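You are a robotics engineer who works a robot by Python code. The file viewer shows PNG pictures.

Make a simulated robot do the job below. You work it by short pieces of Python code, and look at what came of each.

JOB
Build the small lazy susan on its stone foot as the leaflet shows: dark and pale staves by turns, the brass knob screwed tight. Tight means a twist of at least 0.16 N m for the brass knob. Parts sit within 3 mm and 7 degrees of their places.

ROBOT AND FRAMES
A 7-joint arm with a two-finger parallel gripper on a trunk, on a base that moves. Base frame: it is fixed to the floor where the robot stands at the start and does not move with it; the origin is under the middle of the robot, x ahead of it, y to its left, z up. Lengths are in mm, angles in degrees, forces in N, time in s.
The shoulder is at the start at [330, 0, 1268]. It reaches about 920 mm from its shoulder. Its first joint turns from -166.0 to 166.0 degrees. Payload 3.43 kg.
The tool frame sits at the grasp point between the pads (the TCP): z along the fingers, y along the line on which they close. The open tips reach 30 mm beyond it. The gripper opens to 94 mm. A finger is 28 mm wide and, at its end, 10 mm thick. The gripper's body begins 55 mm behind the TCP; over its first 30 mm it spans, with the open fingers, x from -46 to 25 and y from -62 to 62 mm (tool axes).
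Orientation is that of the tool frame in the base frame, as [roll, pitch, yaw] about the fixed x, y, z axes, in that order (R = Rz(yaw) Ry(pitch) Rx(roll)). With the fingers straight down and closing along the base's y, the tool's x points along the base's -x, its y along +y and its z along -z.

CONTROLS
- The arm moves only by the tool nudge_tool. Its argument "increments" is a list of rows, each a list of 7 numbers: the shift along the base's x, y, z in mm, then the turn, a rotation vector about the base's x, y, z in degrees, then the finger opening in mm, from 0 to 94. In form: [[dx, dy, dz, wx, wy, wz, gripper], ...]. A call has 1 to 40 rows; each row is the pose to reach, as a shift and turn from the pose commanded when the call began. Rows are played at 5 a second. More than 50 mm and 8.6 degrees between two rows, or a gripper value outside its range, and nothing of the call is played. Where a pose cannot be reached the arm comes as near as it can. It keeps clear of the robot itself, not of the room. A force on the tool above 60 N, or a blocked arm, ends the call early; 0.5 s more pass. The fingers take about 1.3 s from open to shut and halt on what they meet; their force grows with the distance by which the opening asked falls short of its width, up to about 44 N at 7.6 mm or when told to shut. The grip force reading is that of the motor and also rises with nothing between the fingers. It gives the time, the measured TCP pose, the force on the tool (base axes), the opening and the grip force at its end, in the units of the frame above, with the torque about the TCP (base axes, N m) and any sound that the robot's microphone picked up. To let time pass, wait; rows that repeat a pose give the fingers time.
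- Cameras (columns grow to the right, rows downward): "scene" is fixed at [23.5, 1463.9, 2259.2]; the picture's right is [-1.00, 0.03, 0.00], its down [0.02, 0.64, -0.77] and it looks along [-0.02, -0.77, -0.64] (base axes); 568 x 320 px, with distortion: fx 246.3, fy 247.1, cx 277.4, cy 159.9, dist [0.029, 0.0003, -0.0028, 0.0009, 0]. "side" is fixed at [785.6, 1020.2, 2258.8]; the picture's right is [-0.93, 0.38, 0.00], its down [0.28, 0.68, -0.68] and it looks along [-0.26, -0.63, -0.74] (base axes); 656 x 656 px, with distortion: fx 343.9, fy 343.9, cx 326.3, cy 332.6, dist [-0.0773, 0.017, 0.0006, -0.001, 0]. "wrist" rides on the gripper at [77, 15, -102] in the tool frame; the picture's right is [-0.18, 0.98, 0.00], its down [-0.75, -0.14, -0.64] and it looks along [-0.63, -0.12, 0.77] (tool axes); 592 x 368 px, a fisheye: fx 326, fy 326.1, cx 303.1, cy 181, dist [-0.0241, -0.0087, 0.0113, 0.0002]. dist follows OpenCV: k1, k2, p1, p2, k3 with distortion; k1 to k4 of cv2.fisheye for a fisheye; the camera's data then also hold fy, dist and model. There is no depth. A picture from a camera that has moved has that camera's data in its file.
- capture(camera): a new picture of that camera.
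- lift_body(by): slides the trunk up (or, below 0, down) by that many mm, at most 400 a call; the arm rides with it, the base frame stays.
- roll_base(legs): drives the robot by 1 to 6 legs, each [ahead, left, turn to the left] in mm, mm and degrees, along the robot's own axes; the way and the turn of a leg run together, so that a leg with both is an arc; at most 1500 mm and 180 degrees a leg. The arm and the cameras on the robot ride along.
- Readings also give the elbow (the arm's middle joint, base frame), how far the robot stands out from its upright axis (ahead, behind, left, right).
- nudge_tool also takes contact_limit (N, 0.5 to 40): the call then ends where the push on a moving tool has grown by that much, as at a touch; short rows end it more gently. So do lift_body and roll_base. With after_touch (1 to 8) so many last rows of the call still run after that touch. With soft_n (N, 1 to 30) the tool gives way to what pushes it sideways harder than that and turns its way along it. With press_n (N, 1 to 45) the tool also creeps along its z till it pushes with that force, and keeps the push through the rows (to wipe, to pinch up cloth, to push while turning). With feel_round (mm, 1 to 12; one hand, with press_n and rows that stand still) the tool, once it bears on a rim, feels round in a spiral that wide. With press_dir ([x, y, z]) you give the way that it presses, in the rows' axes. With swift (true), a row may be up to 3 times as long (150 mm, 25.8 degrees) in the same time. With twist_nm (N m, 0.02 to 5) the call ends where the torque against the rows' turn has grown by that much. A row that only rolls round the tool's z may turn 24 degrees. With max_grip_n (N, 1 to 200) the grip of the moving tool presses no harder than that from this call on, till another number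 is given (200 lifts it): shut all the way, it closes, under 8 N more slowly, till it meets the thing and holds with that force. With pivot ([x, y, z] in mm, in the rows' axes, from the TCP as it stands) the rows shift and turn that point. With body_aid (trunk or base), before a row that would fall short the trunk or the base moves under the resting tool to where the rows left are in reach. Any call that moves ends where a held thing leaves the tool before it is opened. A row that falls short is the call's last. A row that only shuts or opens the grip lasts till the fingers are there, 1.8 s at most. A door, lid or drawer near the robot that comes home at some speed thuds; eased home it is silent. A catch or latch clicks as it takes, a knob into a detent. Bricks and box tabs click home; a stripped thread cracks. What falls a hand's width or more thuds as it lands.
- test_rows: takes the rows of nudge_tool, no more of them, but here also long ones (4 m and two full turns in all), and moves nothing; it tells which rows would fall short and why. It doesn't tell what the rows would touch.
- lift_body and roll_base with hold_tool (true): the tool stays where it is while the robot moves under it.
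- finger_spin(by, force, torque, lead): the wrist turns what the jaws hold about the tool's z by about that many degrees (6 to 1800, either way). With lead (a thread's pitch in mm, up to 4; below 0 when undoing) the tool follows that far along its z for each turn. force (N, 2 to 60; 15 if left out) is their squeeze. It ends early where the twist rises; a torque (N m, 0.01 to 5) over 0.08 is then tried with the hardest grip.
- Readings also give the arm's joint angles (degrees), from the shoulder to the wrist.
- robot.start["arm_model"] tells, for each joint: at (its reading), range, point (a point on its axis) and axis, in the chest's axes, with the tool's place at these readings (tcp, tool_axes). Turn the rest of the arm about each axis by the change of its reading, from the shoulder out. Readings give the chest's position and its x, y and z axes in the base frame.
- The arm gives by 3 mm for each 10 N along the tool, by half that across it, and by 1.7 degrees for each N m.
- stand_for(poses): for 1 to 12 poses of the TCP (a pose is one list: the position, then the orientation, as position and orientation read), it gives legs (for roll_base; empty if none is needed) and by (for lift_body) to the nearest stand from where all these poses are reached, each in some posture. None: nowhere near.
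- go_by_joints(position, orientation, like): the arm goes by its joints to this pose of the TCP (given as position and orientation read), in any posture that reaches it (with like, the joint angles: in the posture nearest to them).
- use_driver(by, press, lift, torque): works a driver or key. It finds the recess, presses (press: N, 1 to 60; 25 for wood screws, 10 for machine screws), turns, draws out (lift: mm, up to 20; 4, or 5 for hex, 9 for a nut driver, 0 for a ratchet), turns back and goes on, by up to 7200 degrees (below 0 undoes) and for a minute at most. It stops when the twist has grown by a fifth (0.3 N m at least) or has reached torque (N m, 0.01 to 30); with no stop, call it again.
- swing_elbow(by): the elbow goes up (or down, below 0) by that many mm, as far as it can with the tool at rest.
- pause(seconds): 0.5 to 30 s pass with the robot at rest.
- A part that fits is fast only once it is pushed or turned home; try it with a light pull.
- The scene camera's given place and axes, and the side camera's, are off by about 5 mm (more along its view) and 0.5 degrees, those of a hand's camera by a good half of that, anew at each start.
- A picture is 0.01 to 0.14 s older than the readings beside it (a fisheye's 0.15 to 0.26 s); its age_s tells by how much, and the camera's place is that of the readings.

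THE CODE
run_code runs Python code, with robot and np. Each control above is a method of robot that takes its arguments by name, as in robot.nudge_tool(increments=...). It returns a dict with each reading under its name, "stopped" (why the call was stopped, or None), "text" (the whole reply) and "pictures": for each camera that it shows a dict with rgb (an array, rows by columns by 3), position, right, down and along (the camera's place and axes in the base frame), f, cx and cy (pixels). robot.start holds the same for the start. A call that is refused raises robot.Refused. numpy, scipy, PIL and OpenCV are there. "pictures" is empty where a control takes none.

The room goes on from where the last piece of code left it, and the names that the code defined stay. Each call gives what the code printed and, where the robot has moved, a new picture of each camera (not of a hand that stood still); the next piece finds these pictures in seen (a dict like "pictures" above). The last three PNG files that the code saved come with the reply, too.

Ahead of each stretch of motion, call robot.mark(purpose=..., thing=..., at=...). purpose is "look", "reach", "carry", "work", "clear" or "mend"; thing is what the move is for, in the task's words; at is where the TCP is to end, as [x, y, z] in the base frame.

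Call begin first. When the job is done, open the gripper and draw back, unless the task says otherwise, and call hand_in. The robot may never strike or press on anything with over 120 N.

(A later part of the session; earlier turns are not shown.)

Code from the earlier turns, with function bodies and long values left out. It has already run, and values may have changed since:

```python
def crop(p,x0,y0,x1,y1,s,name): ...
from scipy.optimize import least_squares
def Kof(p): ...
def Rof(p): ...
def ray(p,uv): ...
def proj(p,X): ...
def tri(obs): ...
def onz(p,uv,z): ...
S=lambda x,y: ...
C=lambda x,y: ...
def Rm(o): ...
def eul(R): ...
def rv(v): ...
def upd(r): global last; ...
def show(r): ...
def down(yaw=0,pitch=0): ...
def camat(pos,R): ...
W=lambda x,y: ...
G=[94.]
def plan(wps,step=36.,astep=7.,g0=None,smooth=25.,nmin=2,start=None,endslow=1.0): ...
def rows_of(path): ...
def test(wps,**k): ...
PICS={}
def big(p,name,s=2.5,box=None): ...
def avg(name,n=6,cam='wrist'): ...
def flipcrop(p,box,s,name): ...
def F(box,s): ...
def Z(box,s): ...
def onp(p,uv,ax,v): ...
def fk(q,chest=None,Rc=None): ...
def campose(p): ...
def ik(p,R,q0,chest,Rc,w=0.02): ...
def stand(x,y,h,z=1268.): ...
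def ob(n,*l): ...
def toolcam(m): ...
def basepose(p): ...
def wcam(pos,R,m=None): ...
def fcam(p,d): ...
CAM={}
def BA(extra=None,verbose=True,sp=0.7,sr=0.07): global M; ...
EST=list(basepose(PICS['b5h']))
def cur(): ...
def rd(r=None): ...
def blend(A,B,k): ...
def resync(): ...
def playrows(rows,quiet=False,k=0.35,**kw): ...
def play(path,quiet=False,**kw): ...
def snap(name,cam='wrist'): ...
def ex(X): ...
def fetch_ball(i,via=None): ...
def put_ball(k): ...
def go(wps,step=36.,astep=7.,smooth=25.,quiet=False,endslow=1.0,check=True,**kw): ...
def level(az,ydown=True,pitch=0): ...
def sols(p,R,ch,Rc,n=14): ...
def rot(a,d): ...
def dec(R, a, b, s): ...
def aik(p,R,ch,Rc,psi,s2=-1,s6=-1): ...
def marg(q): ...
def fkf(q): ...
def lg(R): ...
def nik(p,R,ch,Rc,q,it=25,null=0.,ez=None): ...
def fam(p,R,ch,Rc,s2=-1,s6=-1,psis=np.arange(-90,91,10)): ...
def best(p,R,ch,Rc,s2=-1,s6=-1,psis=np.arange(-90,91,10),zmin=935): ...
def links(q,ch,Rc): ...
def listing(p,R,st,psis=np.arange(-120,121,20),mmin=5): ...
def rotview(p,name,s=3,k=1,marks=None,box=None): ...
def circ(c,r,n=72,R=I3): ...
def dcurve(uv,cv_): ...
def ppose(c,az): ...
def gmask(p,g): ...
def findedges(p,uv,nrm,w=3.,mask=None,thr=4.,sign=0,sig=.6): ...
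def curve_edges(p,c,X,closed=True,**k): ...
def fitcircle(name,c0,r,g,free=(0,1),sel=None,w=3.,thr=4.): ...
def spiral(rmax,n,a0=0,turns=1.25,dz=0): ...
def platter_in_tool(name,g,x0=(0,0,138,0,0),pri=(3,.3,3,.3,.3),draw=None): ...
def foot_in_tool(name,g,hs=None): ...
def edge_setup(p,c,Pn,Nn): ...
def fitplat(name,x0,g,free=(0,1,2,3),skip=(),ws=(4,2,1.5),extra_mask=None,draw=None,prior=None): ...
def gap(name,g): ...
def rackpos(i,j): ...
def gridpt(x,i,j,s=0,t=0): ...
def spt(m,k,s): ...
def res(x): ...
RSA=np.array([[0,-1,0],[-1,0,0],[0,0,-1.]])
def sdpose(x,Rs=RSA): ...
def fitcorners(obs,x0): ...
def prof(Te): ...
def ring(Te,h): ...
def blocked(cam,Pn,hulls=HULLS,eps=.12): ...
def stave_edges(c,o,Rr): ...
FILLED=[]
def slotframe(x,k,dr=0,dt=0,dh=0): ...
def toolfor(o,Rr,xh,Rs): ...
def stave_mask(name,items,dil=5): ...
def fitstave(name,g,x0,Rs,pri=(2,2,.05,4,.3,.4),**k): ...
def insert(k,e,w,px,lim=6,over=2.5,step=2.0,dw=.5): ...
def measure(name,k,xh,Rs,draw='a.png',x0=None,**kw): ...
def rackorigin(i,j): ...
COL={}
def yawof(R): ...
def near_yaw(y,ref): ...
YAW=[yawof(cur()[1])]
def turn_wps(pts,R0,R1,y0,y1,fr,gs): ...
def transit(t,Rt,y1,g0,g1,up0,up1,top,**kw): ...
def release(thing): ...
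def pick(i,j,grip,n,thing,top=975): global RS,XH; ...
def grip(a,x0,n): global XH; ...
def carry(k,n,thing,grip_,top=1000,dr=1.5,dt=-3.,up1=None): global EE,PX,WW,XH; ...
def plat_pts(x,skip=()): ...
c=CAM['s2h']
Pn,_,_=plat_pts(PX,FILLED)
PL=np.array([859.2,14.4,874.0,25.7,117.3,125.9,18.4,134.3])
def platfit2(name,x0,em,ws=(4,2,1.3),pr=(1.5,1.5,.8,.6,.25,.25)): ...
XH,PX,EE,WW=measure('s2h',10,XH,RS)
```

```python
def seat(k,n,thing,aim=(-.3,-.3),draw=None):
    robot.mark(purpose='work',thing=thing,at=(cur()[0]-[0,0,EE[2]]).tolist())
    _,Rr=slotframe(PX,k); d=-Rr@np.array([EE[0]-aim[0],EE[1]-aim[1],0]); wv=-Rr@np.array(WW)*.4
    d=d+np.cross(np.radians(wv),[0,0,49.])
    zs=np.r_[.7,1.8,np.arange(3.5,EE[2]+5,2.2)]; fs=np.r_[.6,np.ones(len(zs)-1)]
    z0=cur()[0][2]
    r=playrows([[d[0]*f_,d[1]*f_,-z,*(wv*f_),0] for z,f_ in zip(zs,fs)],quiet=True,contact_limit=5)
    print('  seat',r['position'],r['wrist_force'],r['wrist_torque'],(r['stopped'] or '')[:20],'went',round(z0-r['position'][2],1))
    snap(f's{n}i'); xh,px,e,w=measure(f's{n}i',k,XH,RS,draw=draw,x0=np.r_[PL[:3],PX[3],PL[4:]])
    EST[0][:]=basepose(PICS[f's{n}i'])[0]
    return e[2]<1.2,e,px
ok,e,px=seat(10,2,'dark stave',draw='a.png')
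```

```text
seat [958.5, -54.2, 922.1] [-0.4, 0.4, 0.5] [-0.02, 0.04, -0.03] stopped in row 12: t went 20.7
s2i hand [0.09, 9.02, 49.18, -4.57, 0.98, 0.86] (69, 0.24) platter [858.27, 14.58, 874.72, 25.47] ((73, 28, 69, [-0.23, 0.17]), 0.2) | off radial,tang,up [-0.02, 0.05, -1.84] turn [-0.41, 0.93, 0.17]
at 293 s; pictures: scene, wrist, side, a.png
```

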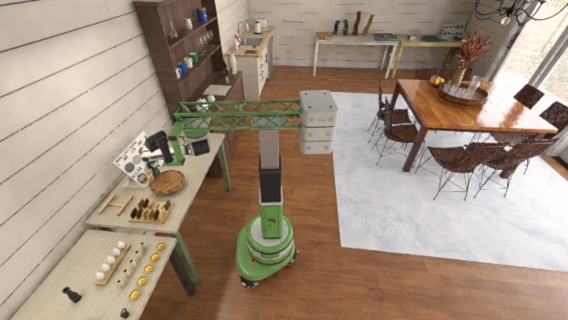

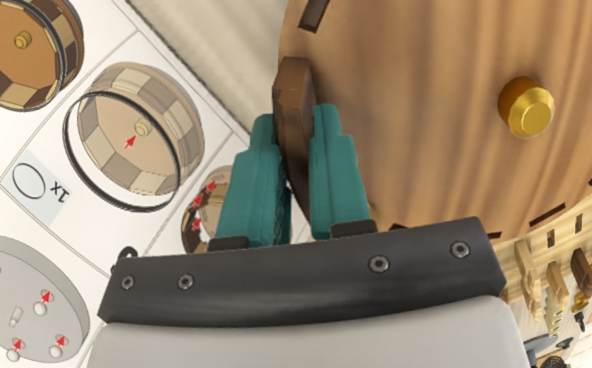

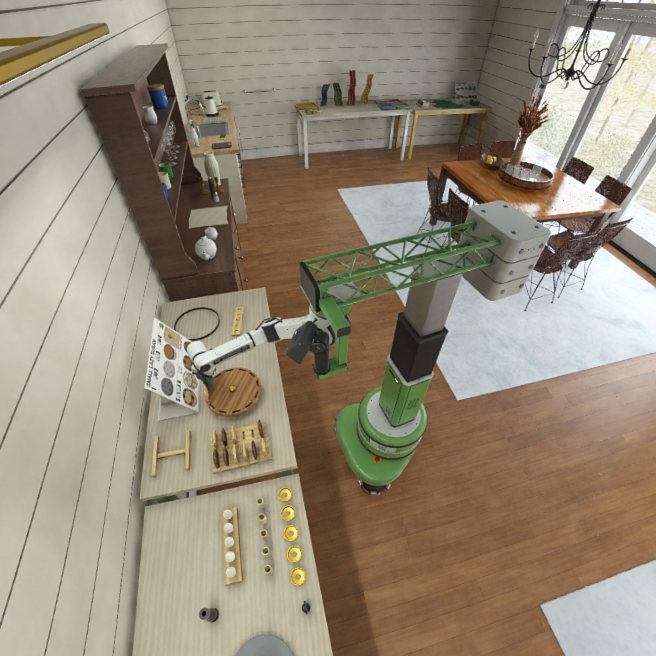

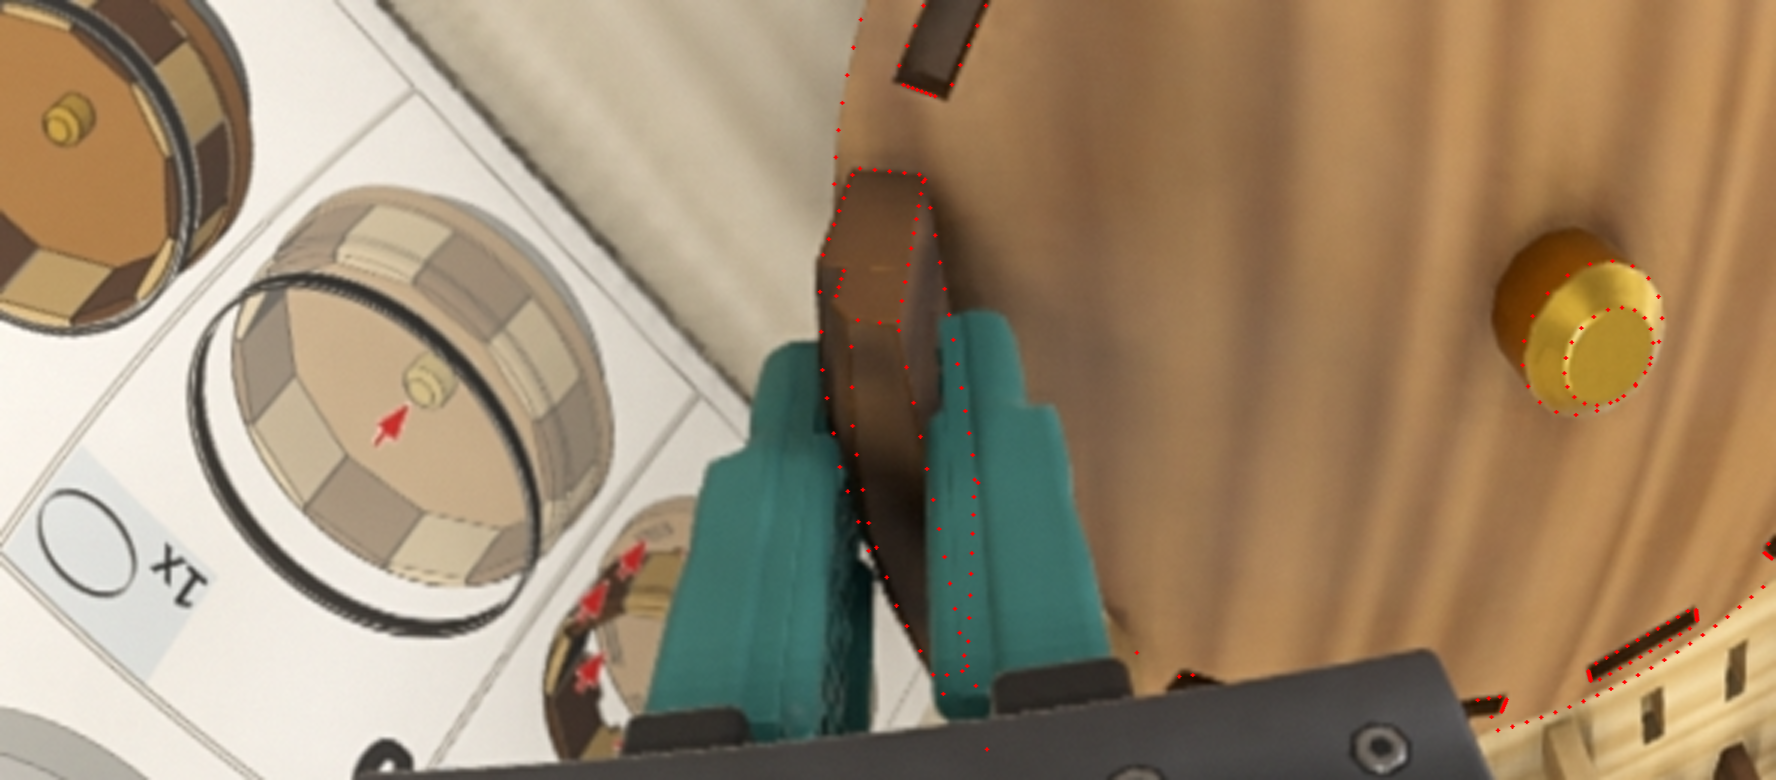

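```python
import inspect
print(FILLED, COL, PL, YAW, G, cur())
```

```text
[11] {11: 'pale'} [859.2  14.4 874.   25.7 117.3 125.9  18.4 134.3] [np.float64(56.489320760553724)] [0] (array([958.6, -54.8, 922.5]), array([[-0.6, -0.8,  0.1],
       [-0.8,  0.6, -0. ],
       [-0. , -0.1, -1. ]]))
at 293 s; pictures: none, as the robot has not moved
```

```python
release('dark stave'); FILLED.append(10); COL[10]='dark'
a,x0=pick(3,0,'A',3,'pale stave')
print(a,x0)
```

```text
at [906.5, 240.1, 889.2] [0.6, 0.4, 0.5] 24.8 [-122.9, -43.1, 81.1, 102.5, 42.3, -92.9, -35.2] elbow z 1103.4 rows 15 None
  open [1.15, 6.76, 49.38, -0.41, 0.47, 0.5] (122, 0.36)
(array([ 1.2,  6.8, 49.4, -0.4,  0.5,  0.5]), 122, 0.36) [ 0.   7.  49.4  0.   0.   0. ]
at 297 s; pictures: scene, wrist, side, b.png
```

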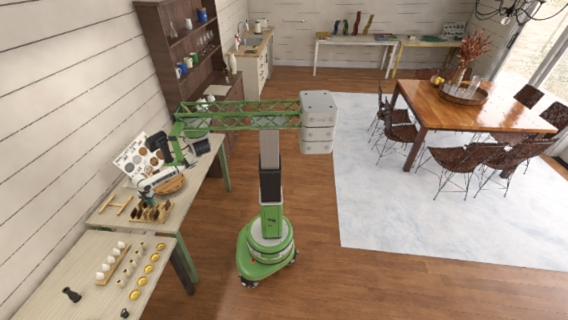

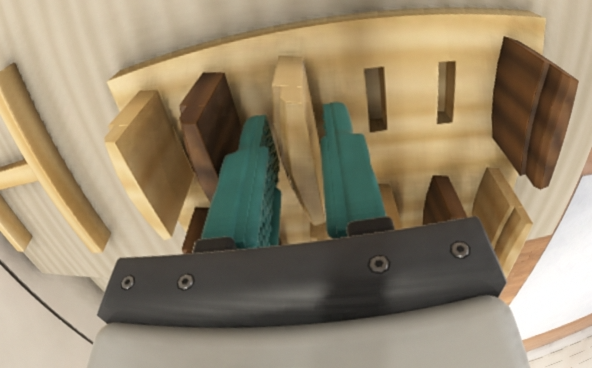

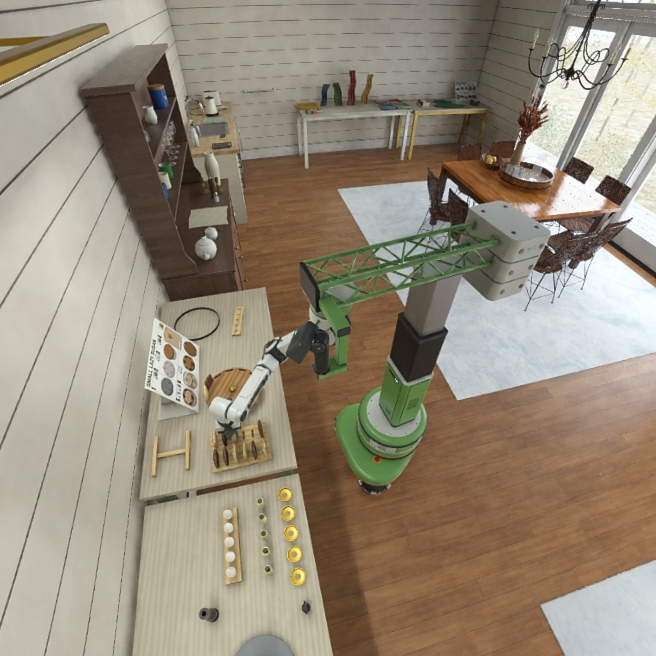

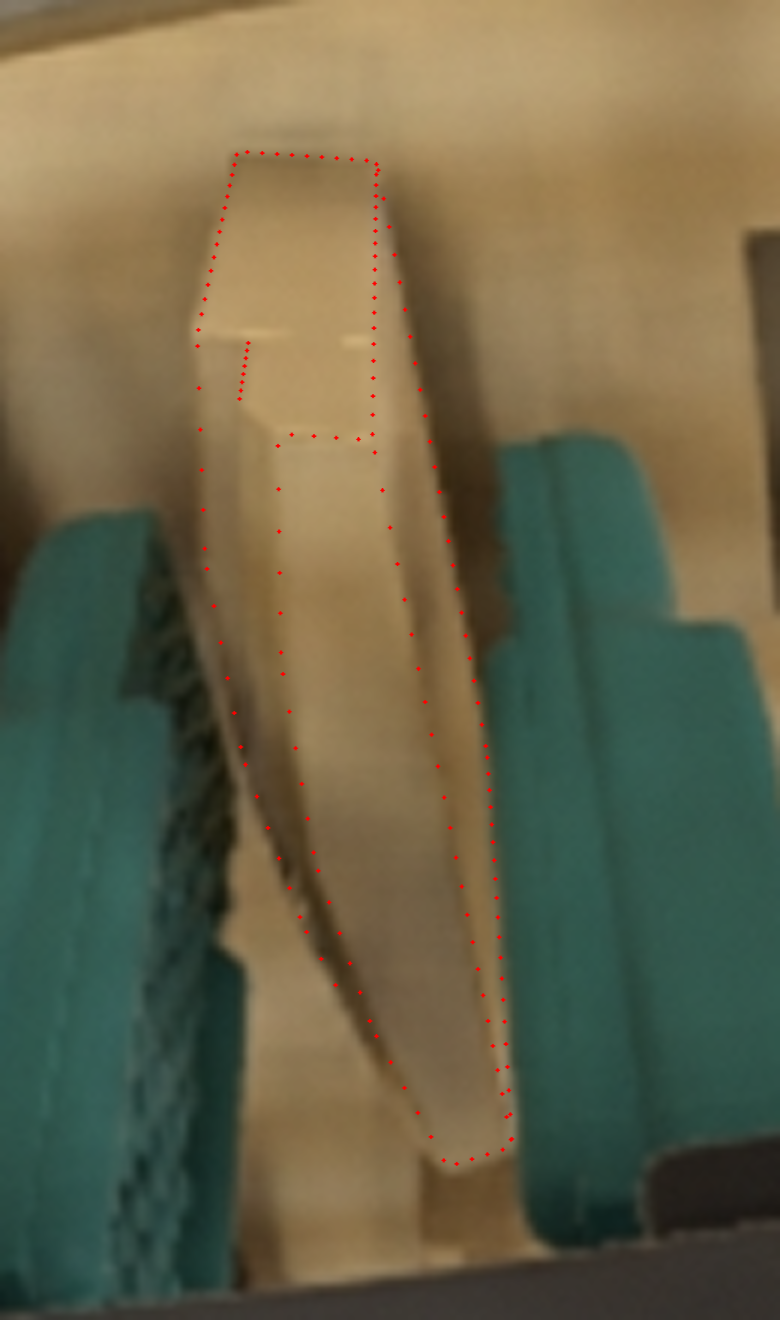

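```python
if grip(a,x0,3):
    carry(9,3,'pale stave','A',top=1000,dr=1.5,dt=-3.)
    print(np.round(EE,2),np.round(WW,2),np.round(PX,1))
```

```text
shut 15.6 25.6 [2.2, -0.5, 1.5] [-0.16, 9.14, 49.19, -4.02, 0.47, 0.24] (97, 0.34)
  at [910.0, -99.8, 943.5] [-0.3, -0.1, -1.4] 15.5 [-105.3, -51.0, 98.4, 84.6, 46.7, -91.1, -20.6] elbow z 1149.3 rows 17 None
s3h hand [-0.02, 9.66, 49.18, -4.7, 0.6, 0.03] (88, 0.25) platter [858.66, 14.47, 874.0, 25.59] ((87, 20, 72, [-0.11, 0.1]), 0.32) | off radial,tang,up [2.84, -2.84, 19.29] turn [-0.11, 0.68, 0.5]
[ 2.8 -2.8 19.3] [-0.1  0.7  0.5] [858.7  14.5 874.   25.6 117.3 125.9  18.4 134.3]
at 302 s; pictures: scene, wrist, side, c.png, a.png
```

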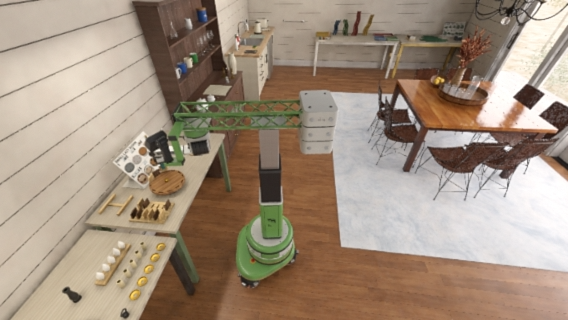

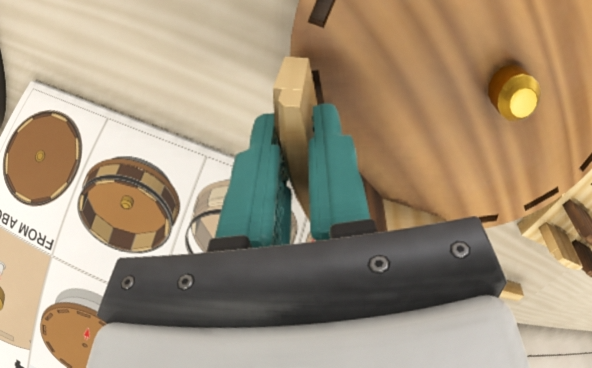

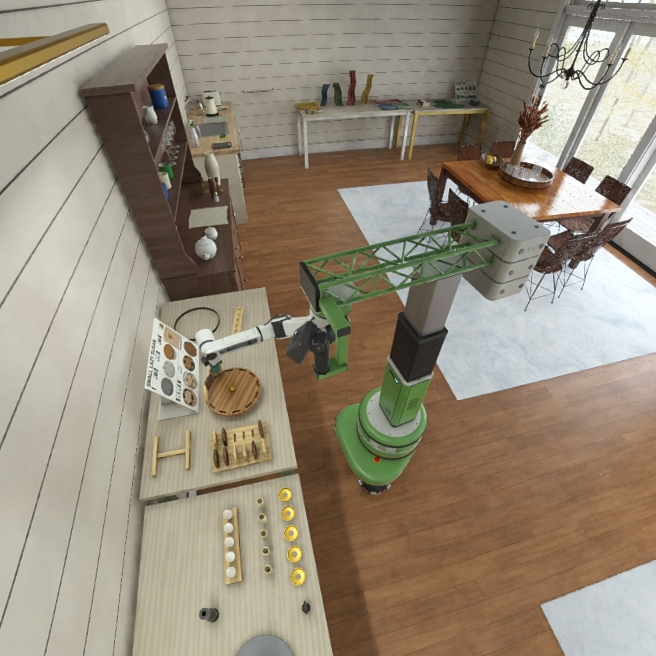

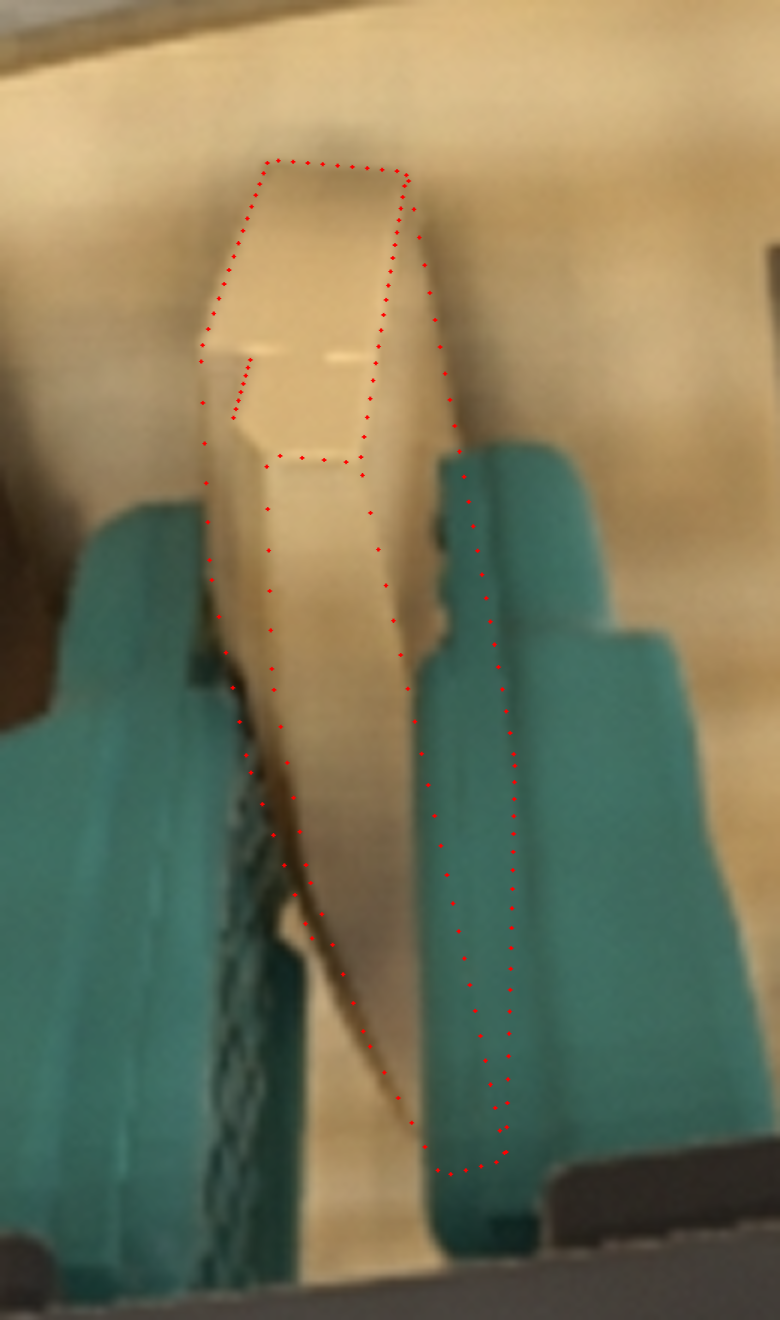

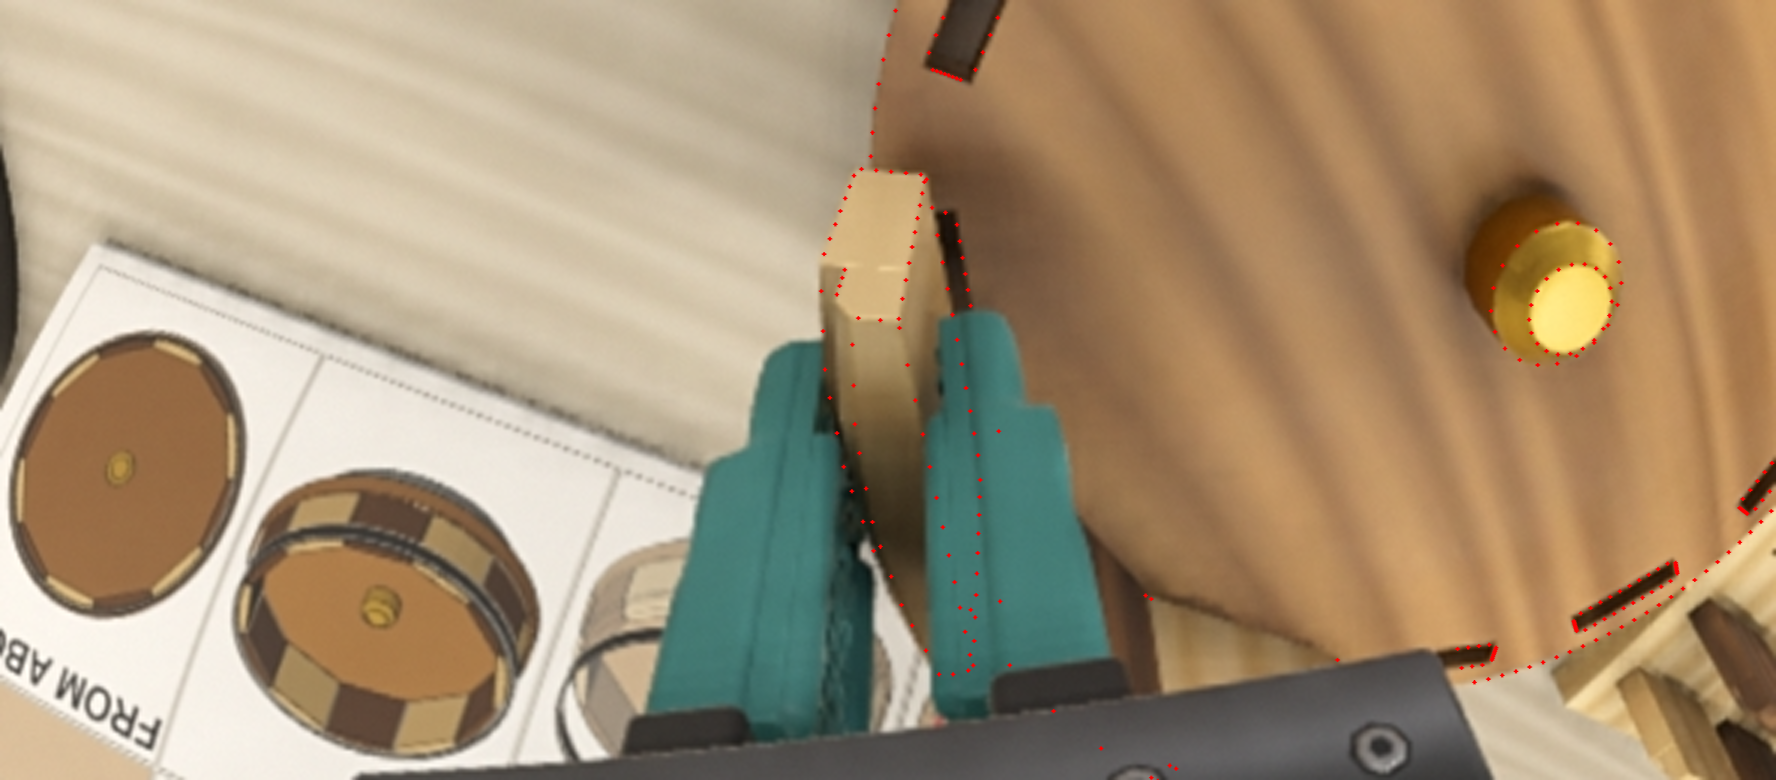

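```python
ok,e,px=seat(9,3,'pale stave',draw='a.png'); print(ok,np.round(e,2))
if ok:
    release('pale stave'); FILLED.append(9); COL[9]='pale'; PL[3]=.5*PL[3]+.5*px[3]
    a,x0=pick(0,0,'A',4,'dark stave'); print(a)
```

```text
seat [911.5, -95.7, 925.9] [-0.4, 0.7, 1.2] [-0.04, 0.08, 0.02] stopped in row 12: t went 16.8
s3i hand [-0.03, 9.63, 49.17, -4.96, 0.73, 0.31] (87, 0.29) platter [858.76, 14.01, 875.56, 25.85] ((66, 18, 65, [-0.11, 0.11]), 0.19) | off radial,tang,up [-0.14, -0.39, 0.61] turn [-0.28, 0.74, -0.6]
True [-0.1 -0.4  0.6]
  at [788.4, 255.1, 886.1] [0.8, 0.4, 0.4] 24.3 [-104.0, -43.6, 57.6, 122.5, 35.7, -94.3, -24.6] elbow z 1099.0 rows 17 None
  open [-1.35, 6.57, 49.39, -0.39, 0.17, 1.27] (85, 0.29)
(array([-1.3,  6.6, 49.4, -0.4,  0.2,  1.3]), 85, 0.29)
at 310 s; pictures: scene, wrist, side, a.png, b.png
```

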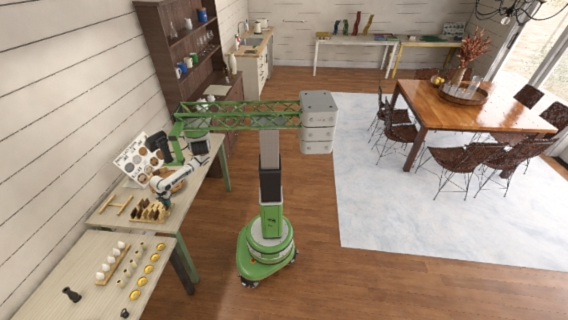

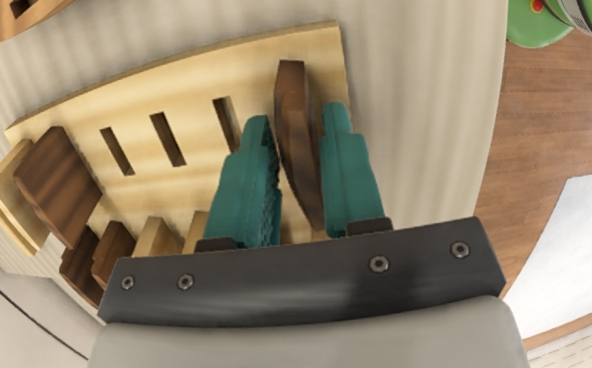

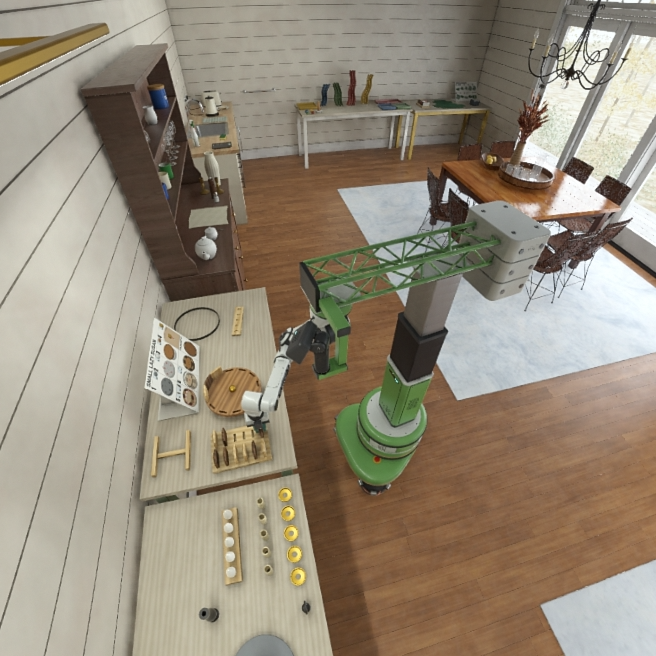

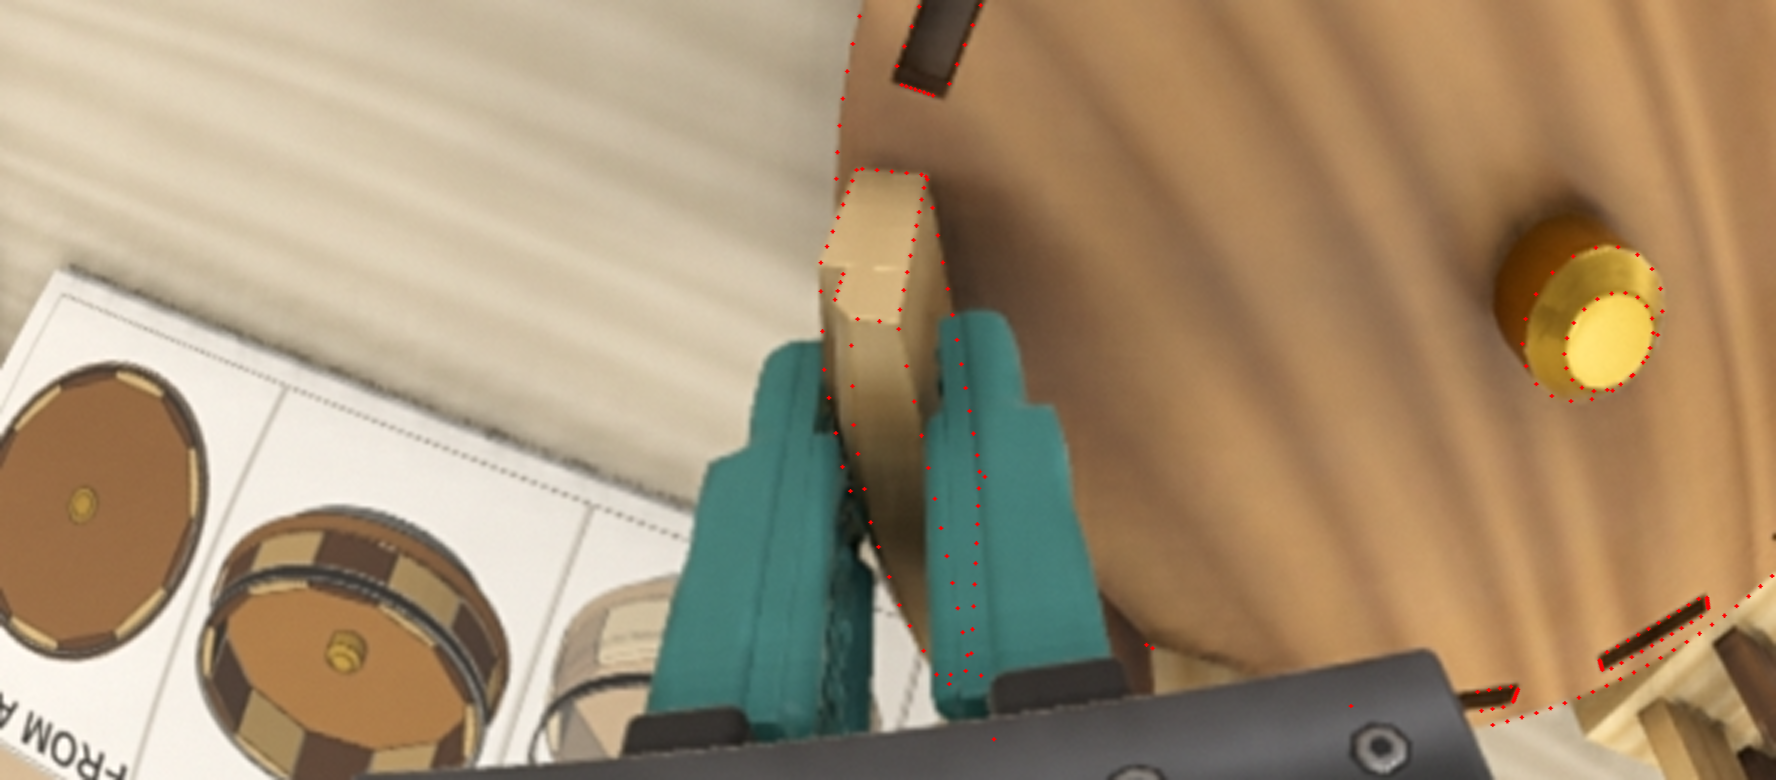

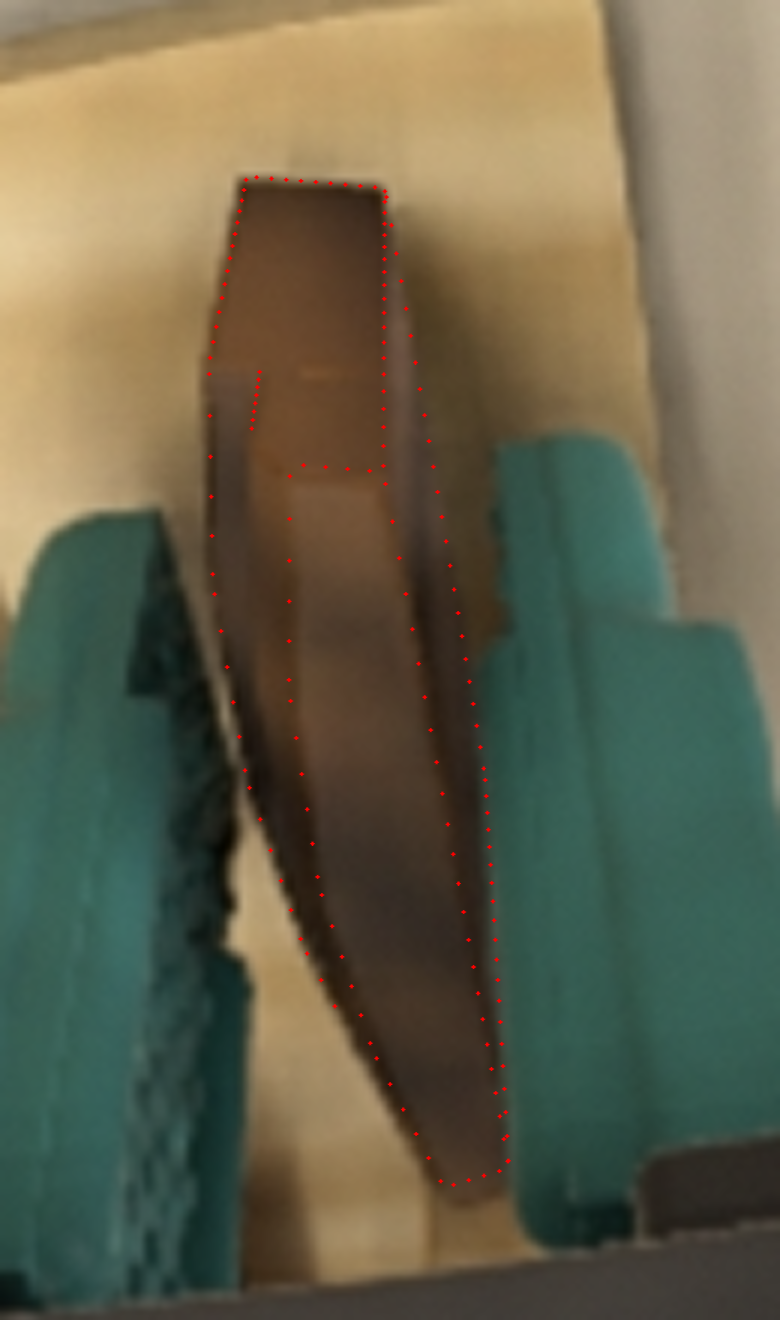

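```python
if grip(a,x0,4):
    carry(8,4,'dark stave','A',top=985,dr=1.5,dt=-3.)
    print(np.round(EE,2),np.round(WW,2),np.round(PX,1))
```

```text
shut 15.8 25.4 [-0.6, 0.5, 1.0] [0.1, 8.48, 49.2, -3.7, 0.39, 1.14] (76, 0.27)
  at [847.1, -106.7, 943.0] [0.1, 0.2, 0.1] 16.1 [-93.8, -50.1, 91.6, 95.0, 46.4, -94.2, 9.1] elbow z 1142.3 rows 19 None
s4h hand [0.5, 8.15, 49.2, -3.73, 0.3, 0.74] (80, 0.14) platter [857.8, 15.26, 873.44, 25.96] ((74, 24, 74, [-0.02, 0.11]), 0.21) | off radial,tang,up [1.85, -1.44, 19.48] turn [0.44, -0.02, 0.45]
[ 1.9 -1.4 19.5] [ 0.4 -0.   0.5] [857.8  15.3 873.4  26.  117.3 125.9  18.4 134.3]
at 316 s; pictures: scene, wrist, side, c.png, a.png
```

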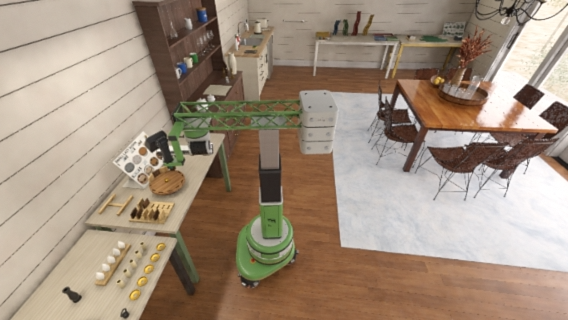

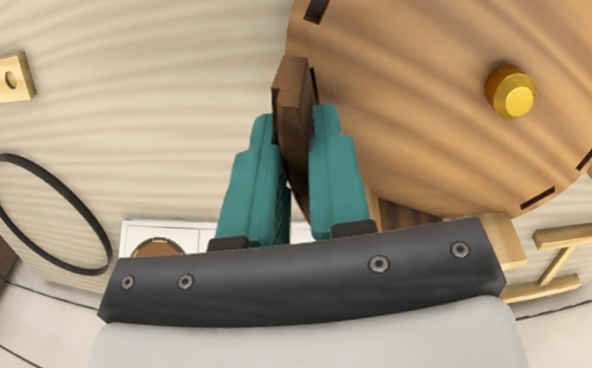

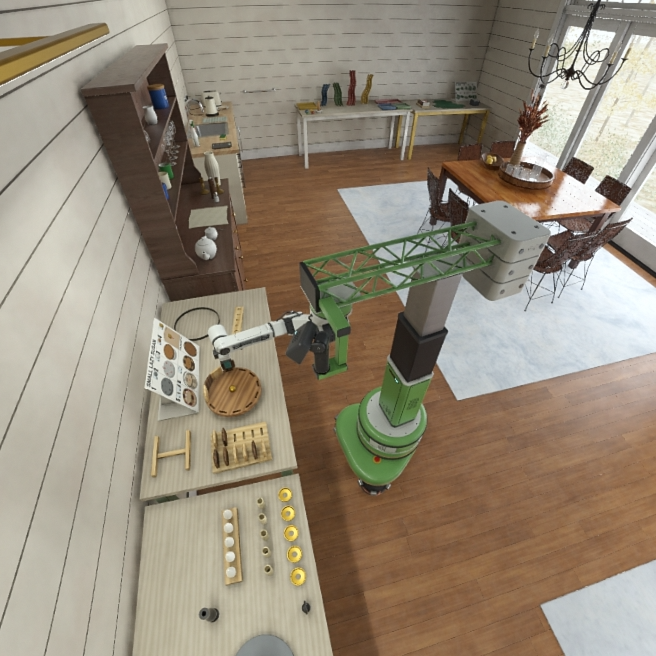

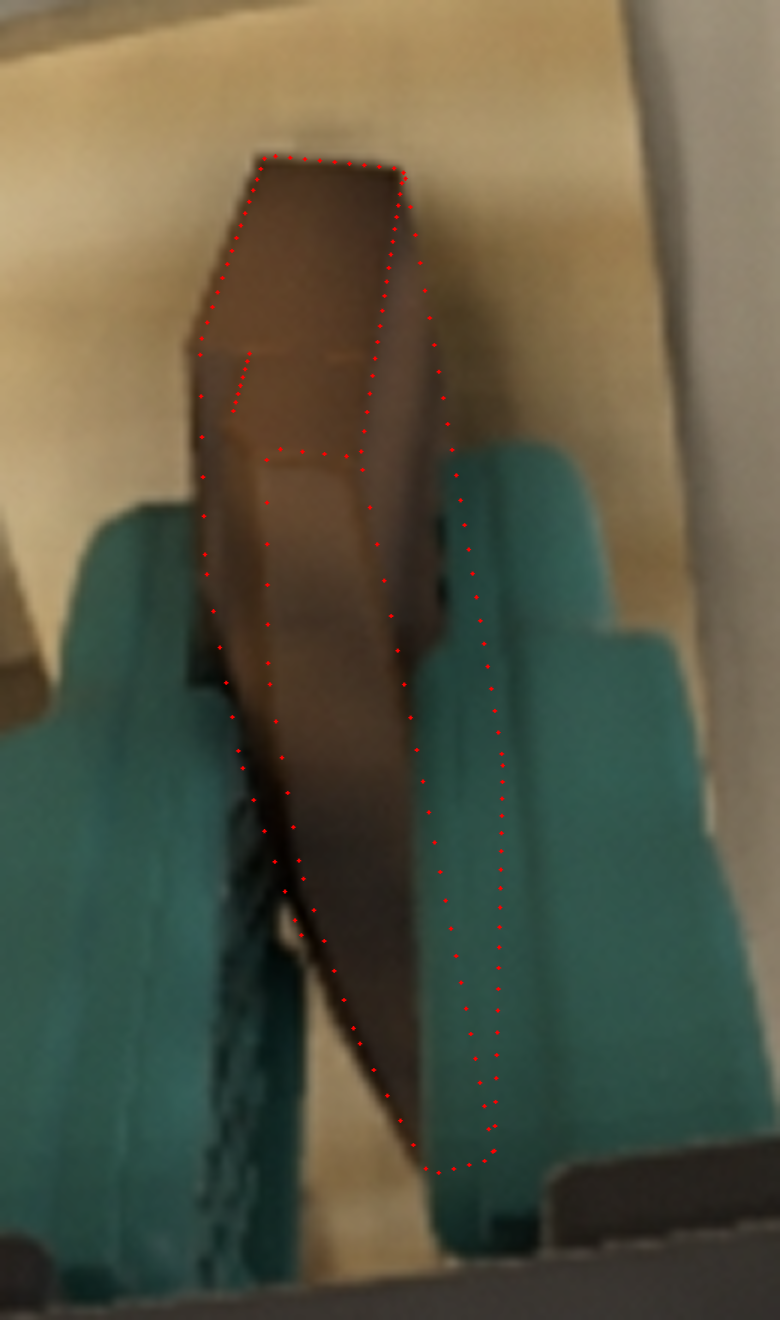

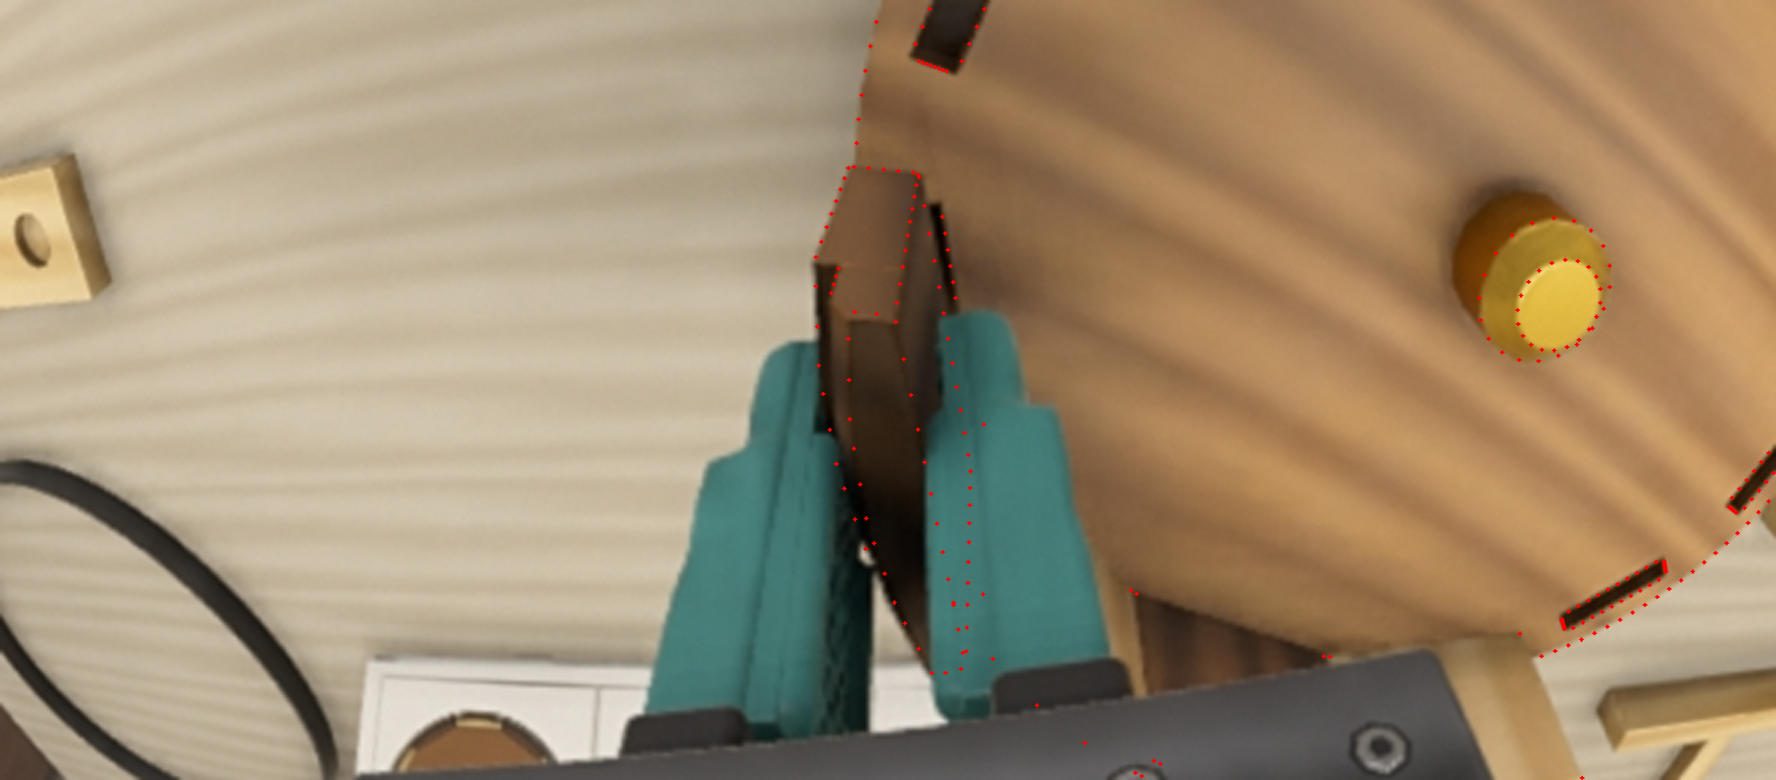

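```python
ok,e,px=seat(8,4,'dark stave',draw='a.png'); print(ok,np.round(e,2))
if ok:
    release('dark stave'); FILLED.append(8); COL[8]='dark'; PL[3]=.5*PL[3]+.5*px[3]
    a,x0=pick(0,1,'A',5,'pale stave'); print(a)
```

```text
seat [849.6, -107.1, 922.0] [0.8, 1.4, 1.5] [-0.02, 0.1, -0.05] stopped in row 12: t went 20.4
s4i hand [0.55, 8.11, 49.2, -3.61, 0.43, 0.72] (72, 0.16) platter [858.94, 14.16, 874.41, 25.43] ((55, 19, 74, [0.13, 0.05]), 0.21) | off radial,tang,up [0.66, -0.42, -1.43] turn [-0.17, -0.26, 0.58]
True [ 0.7 -0.4 -1.4]
  at [799.9, 345.2, 887.6] [1.0, -0.4, 0.6] 24.7 [-122.2, -42.8, 63.0, 119.0, 37.6, -94.5, -12.5] elbow z 1095.8 rows 19 None
  open [-0.19, 6.09, 49.39, -0.08, 0.36, 0.49] (120, 0.24)
(array([-0.2,  6.1, 49.4, -0.1,  0.4,  0.5]), 120, 0.24)
at 324 s; pictures: scene, wrist, side, a.png, b.png
```

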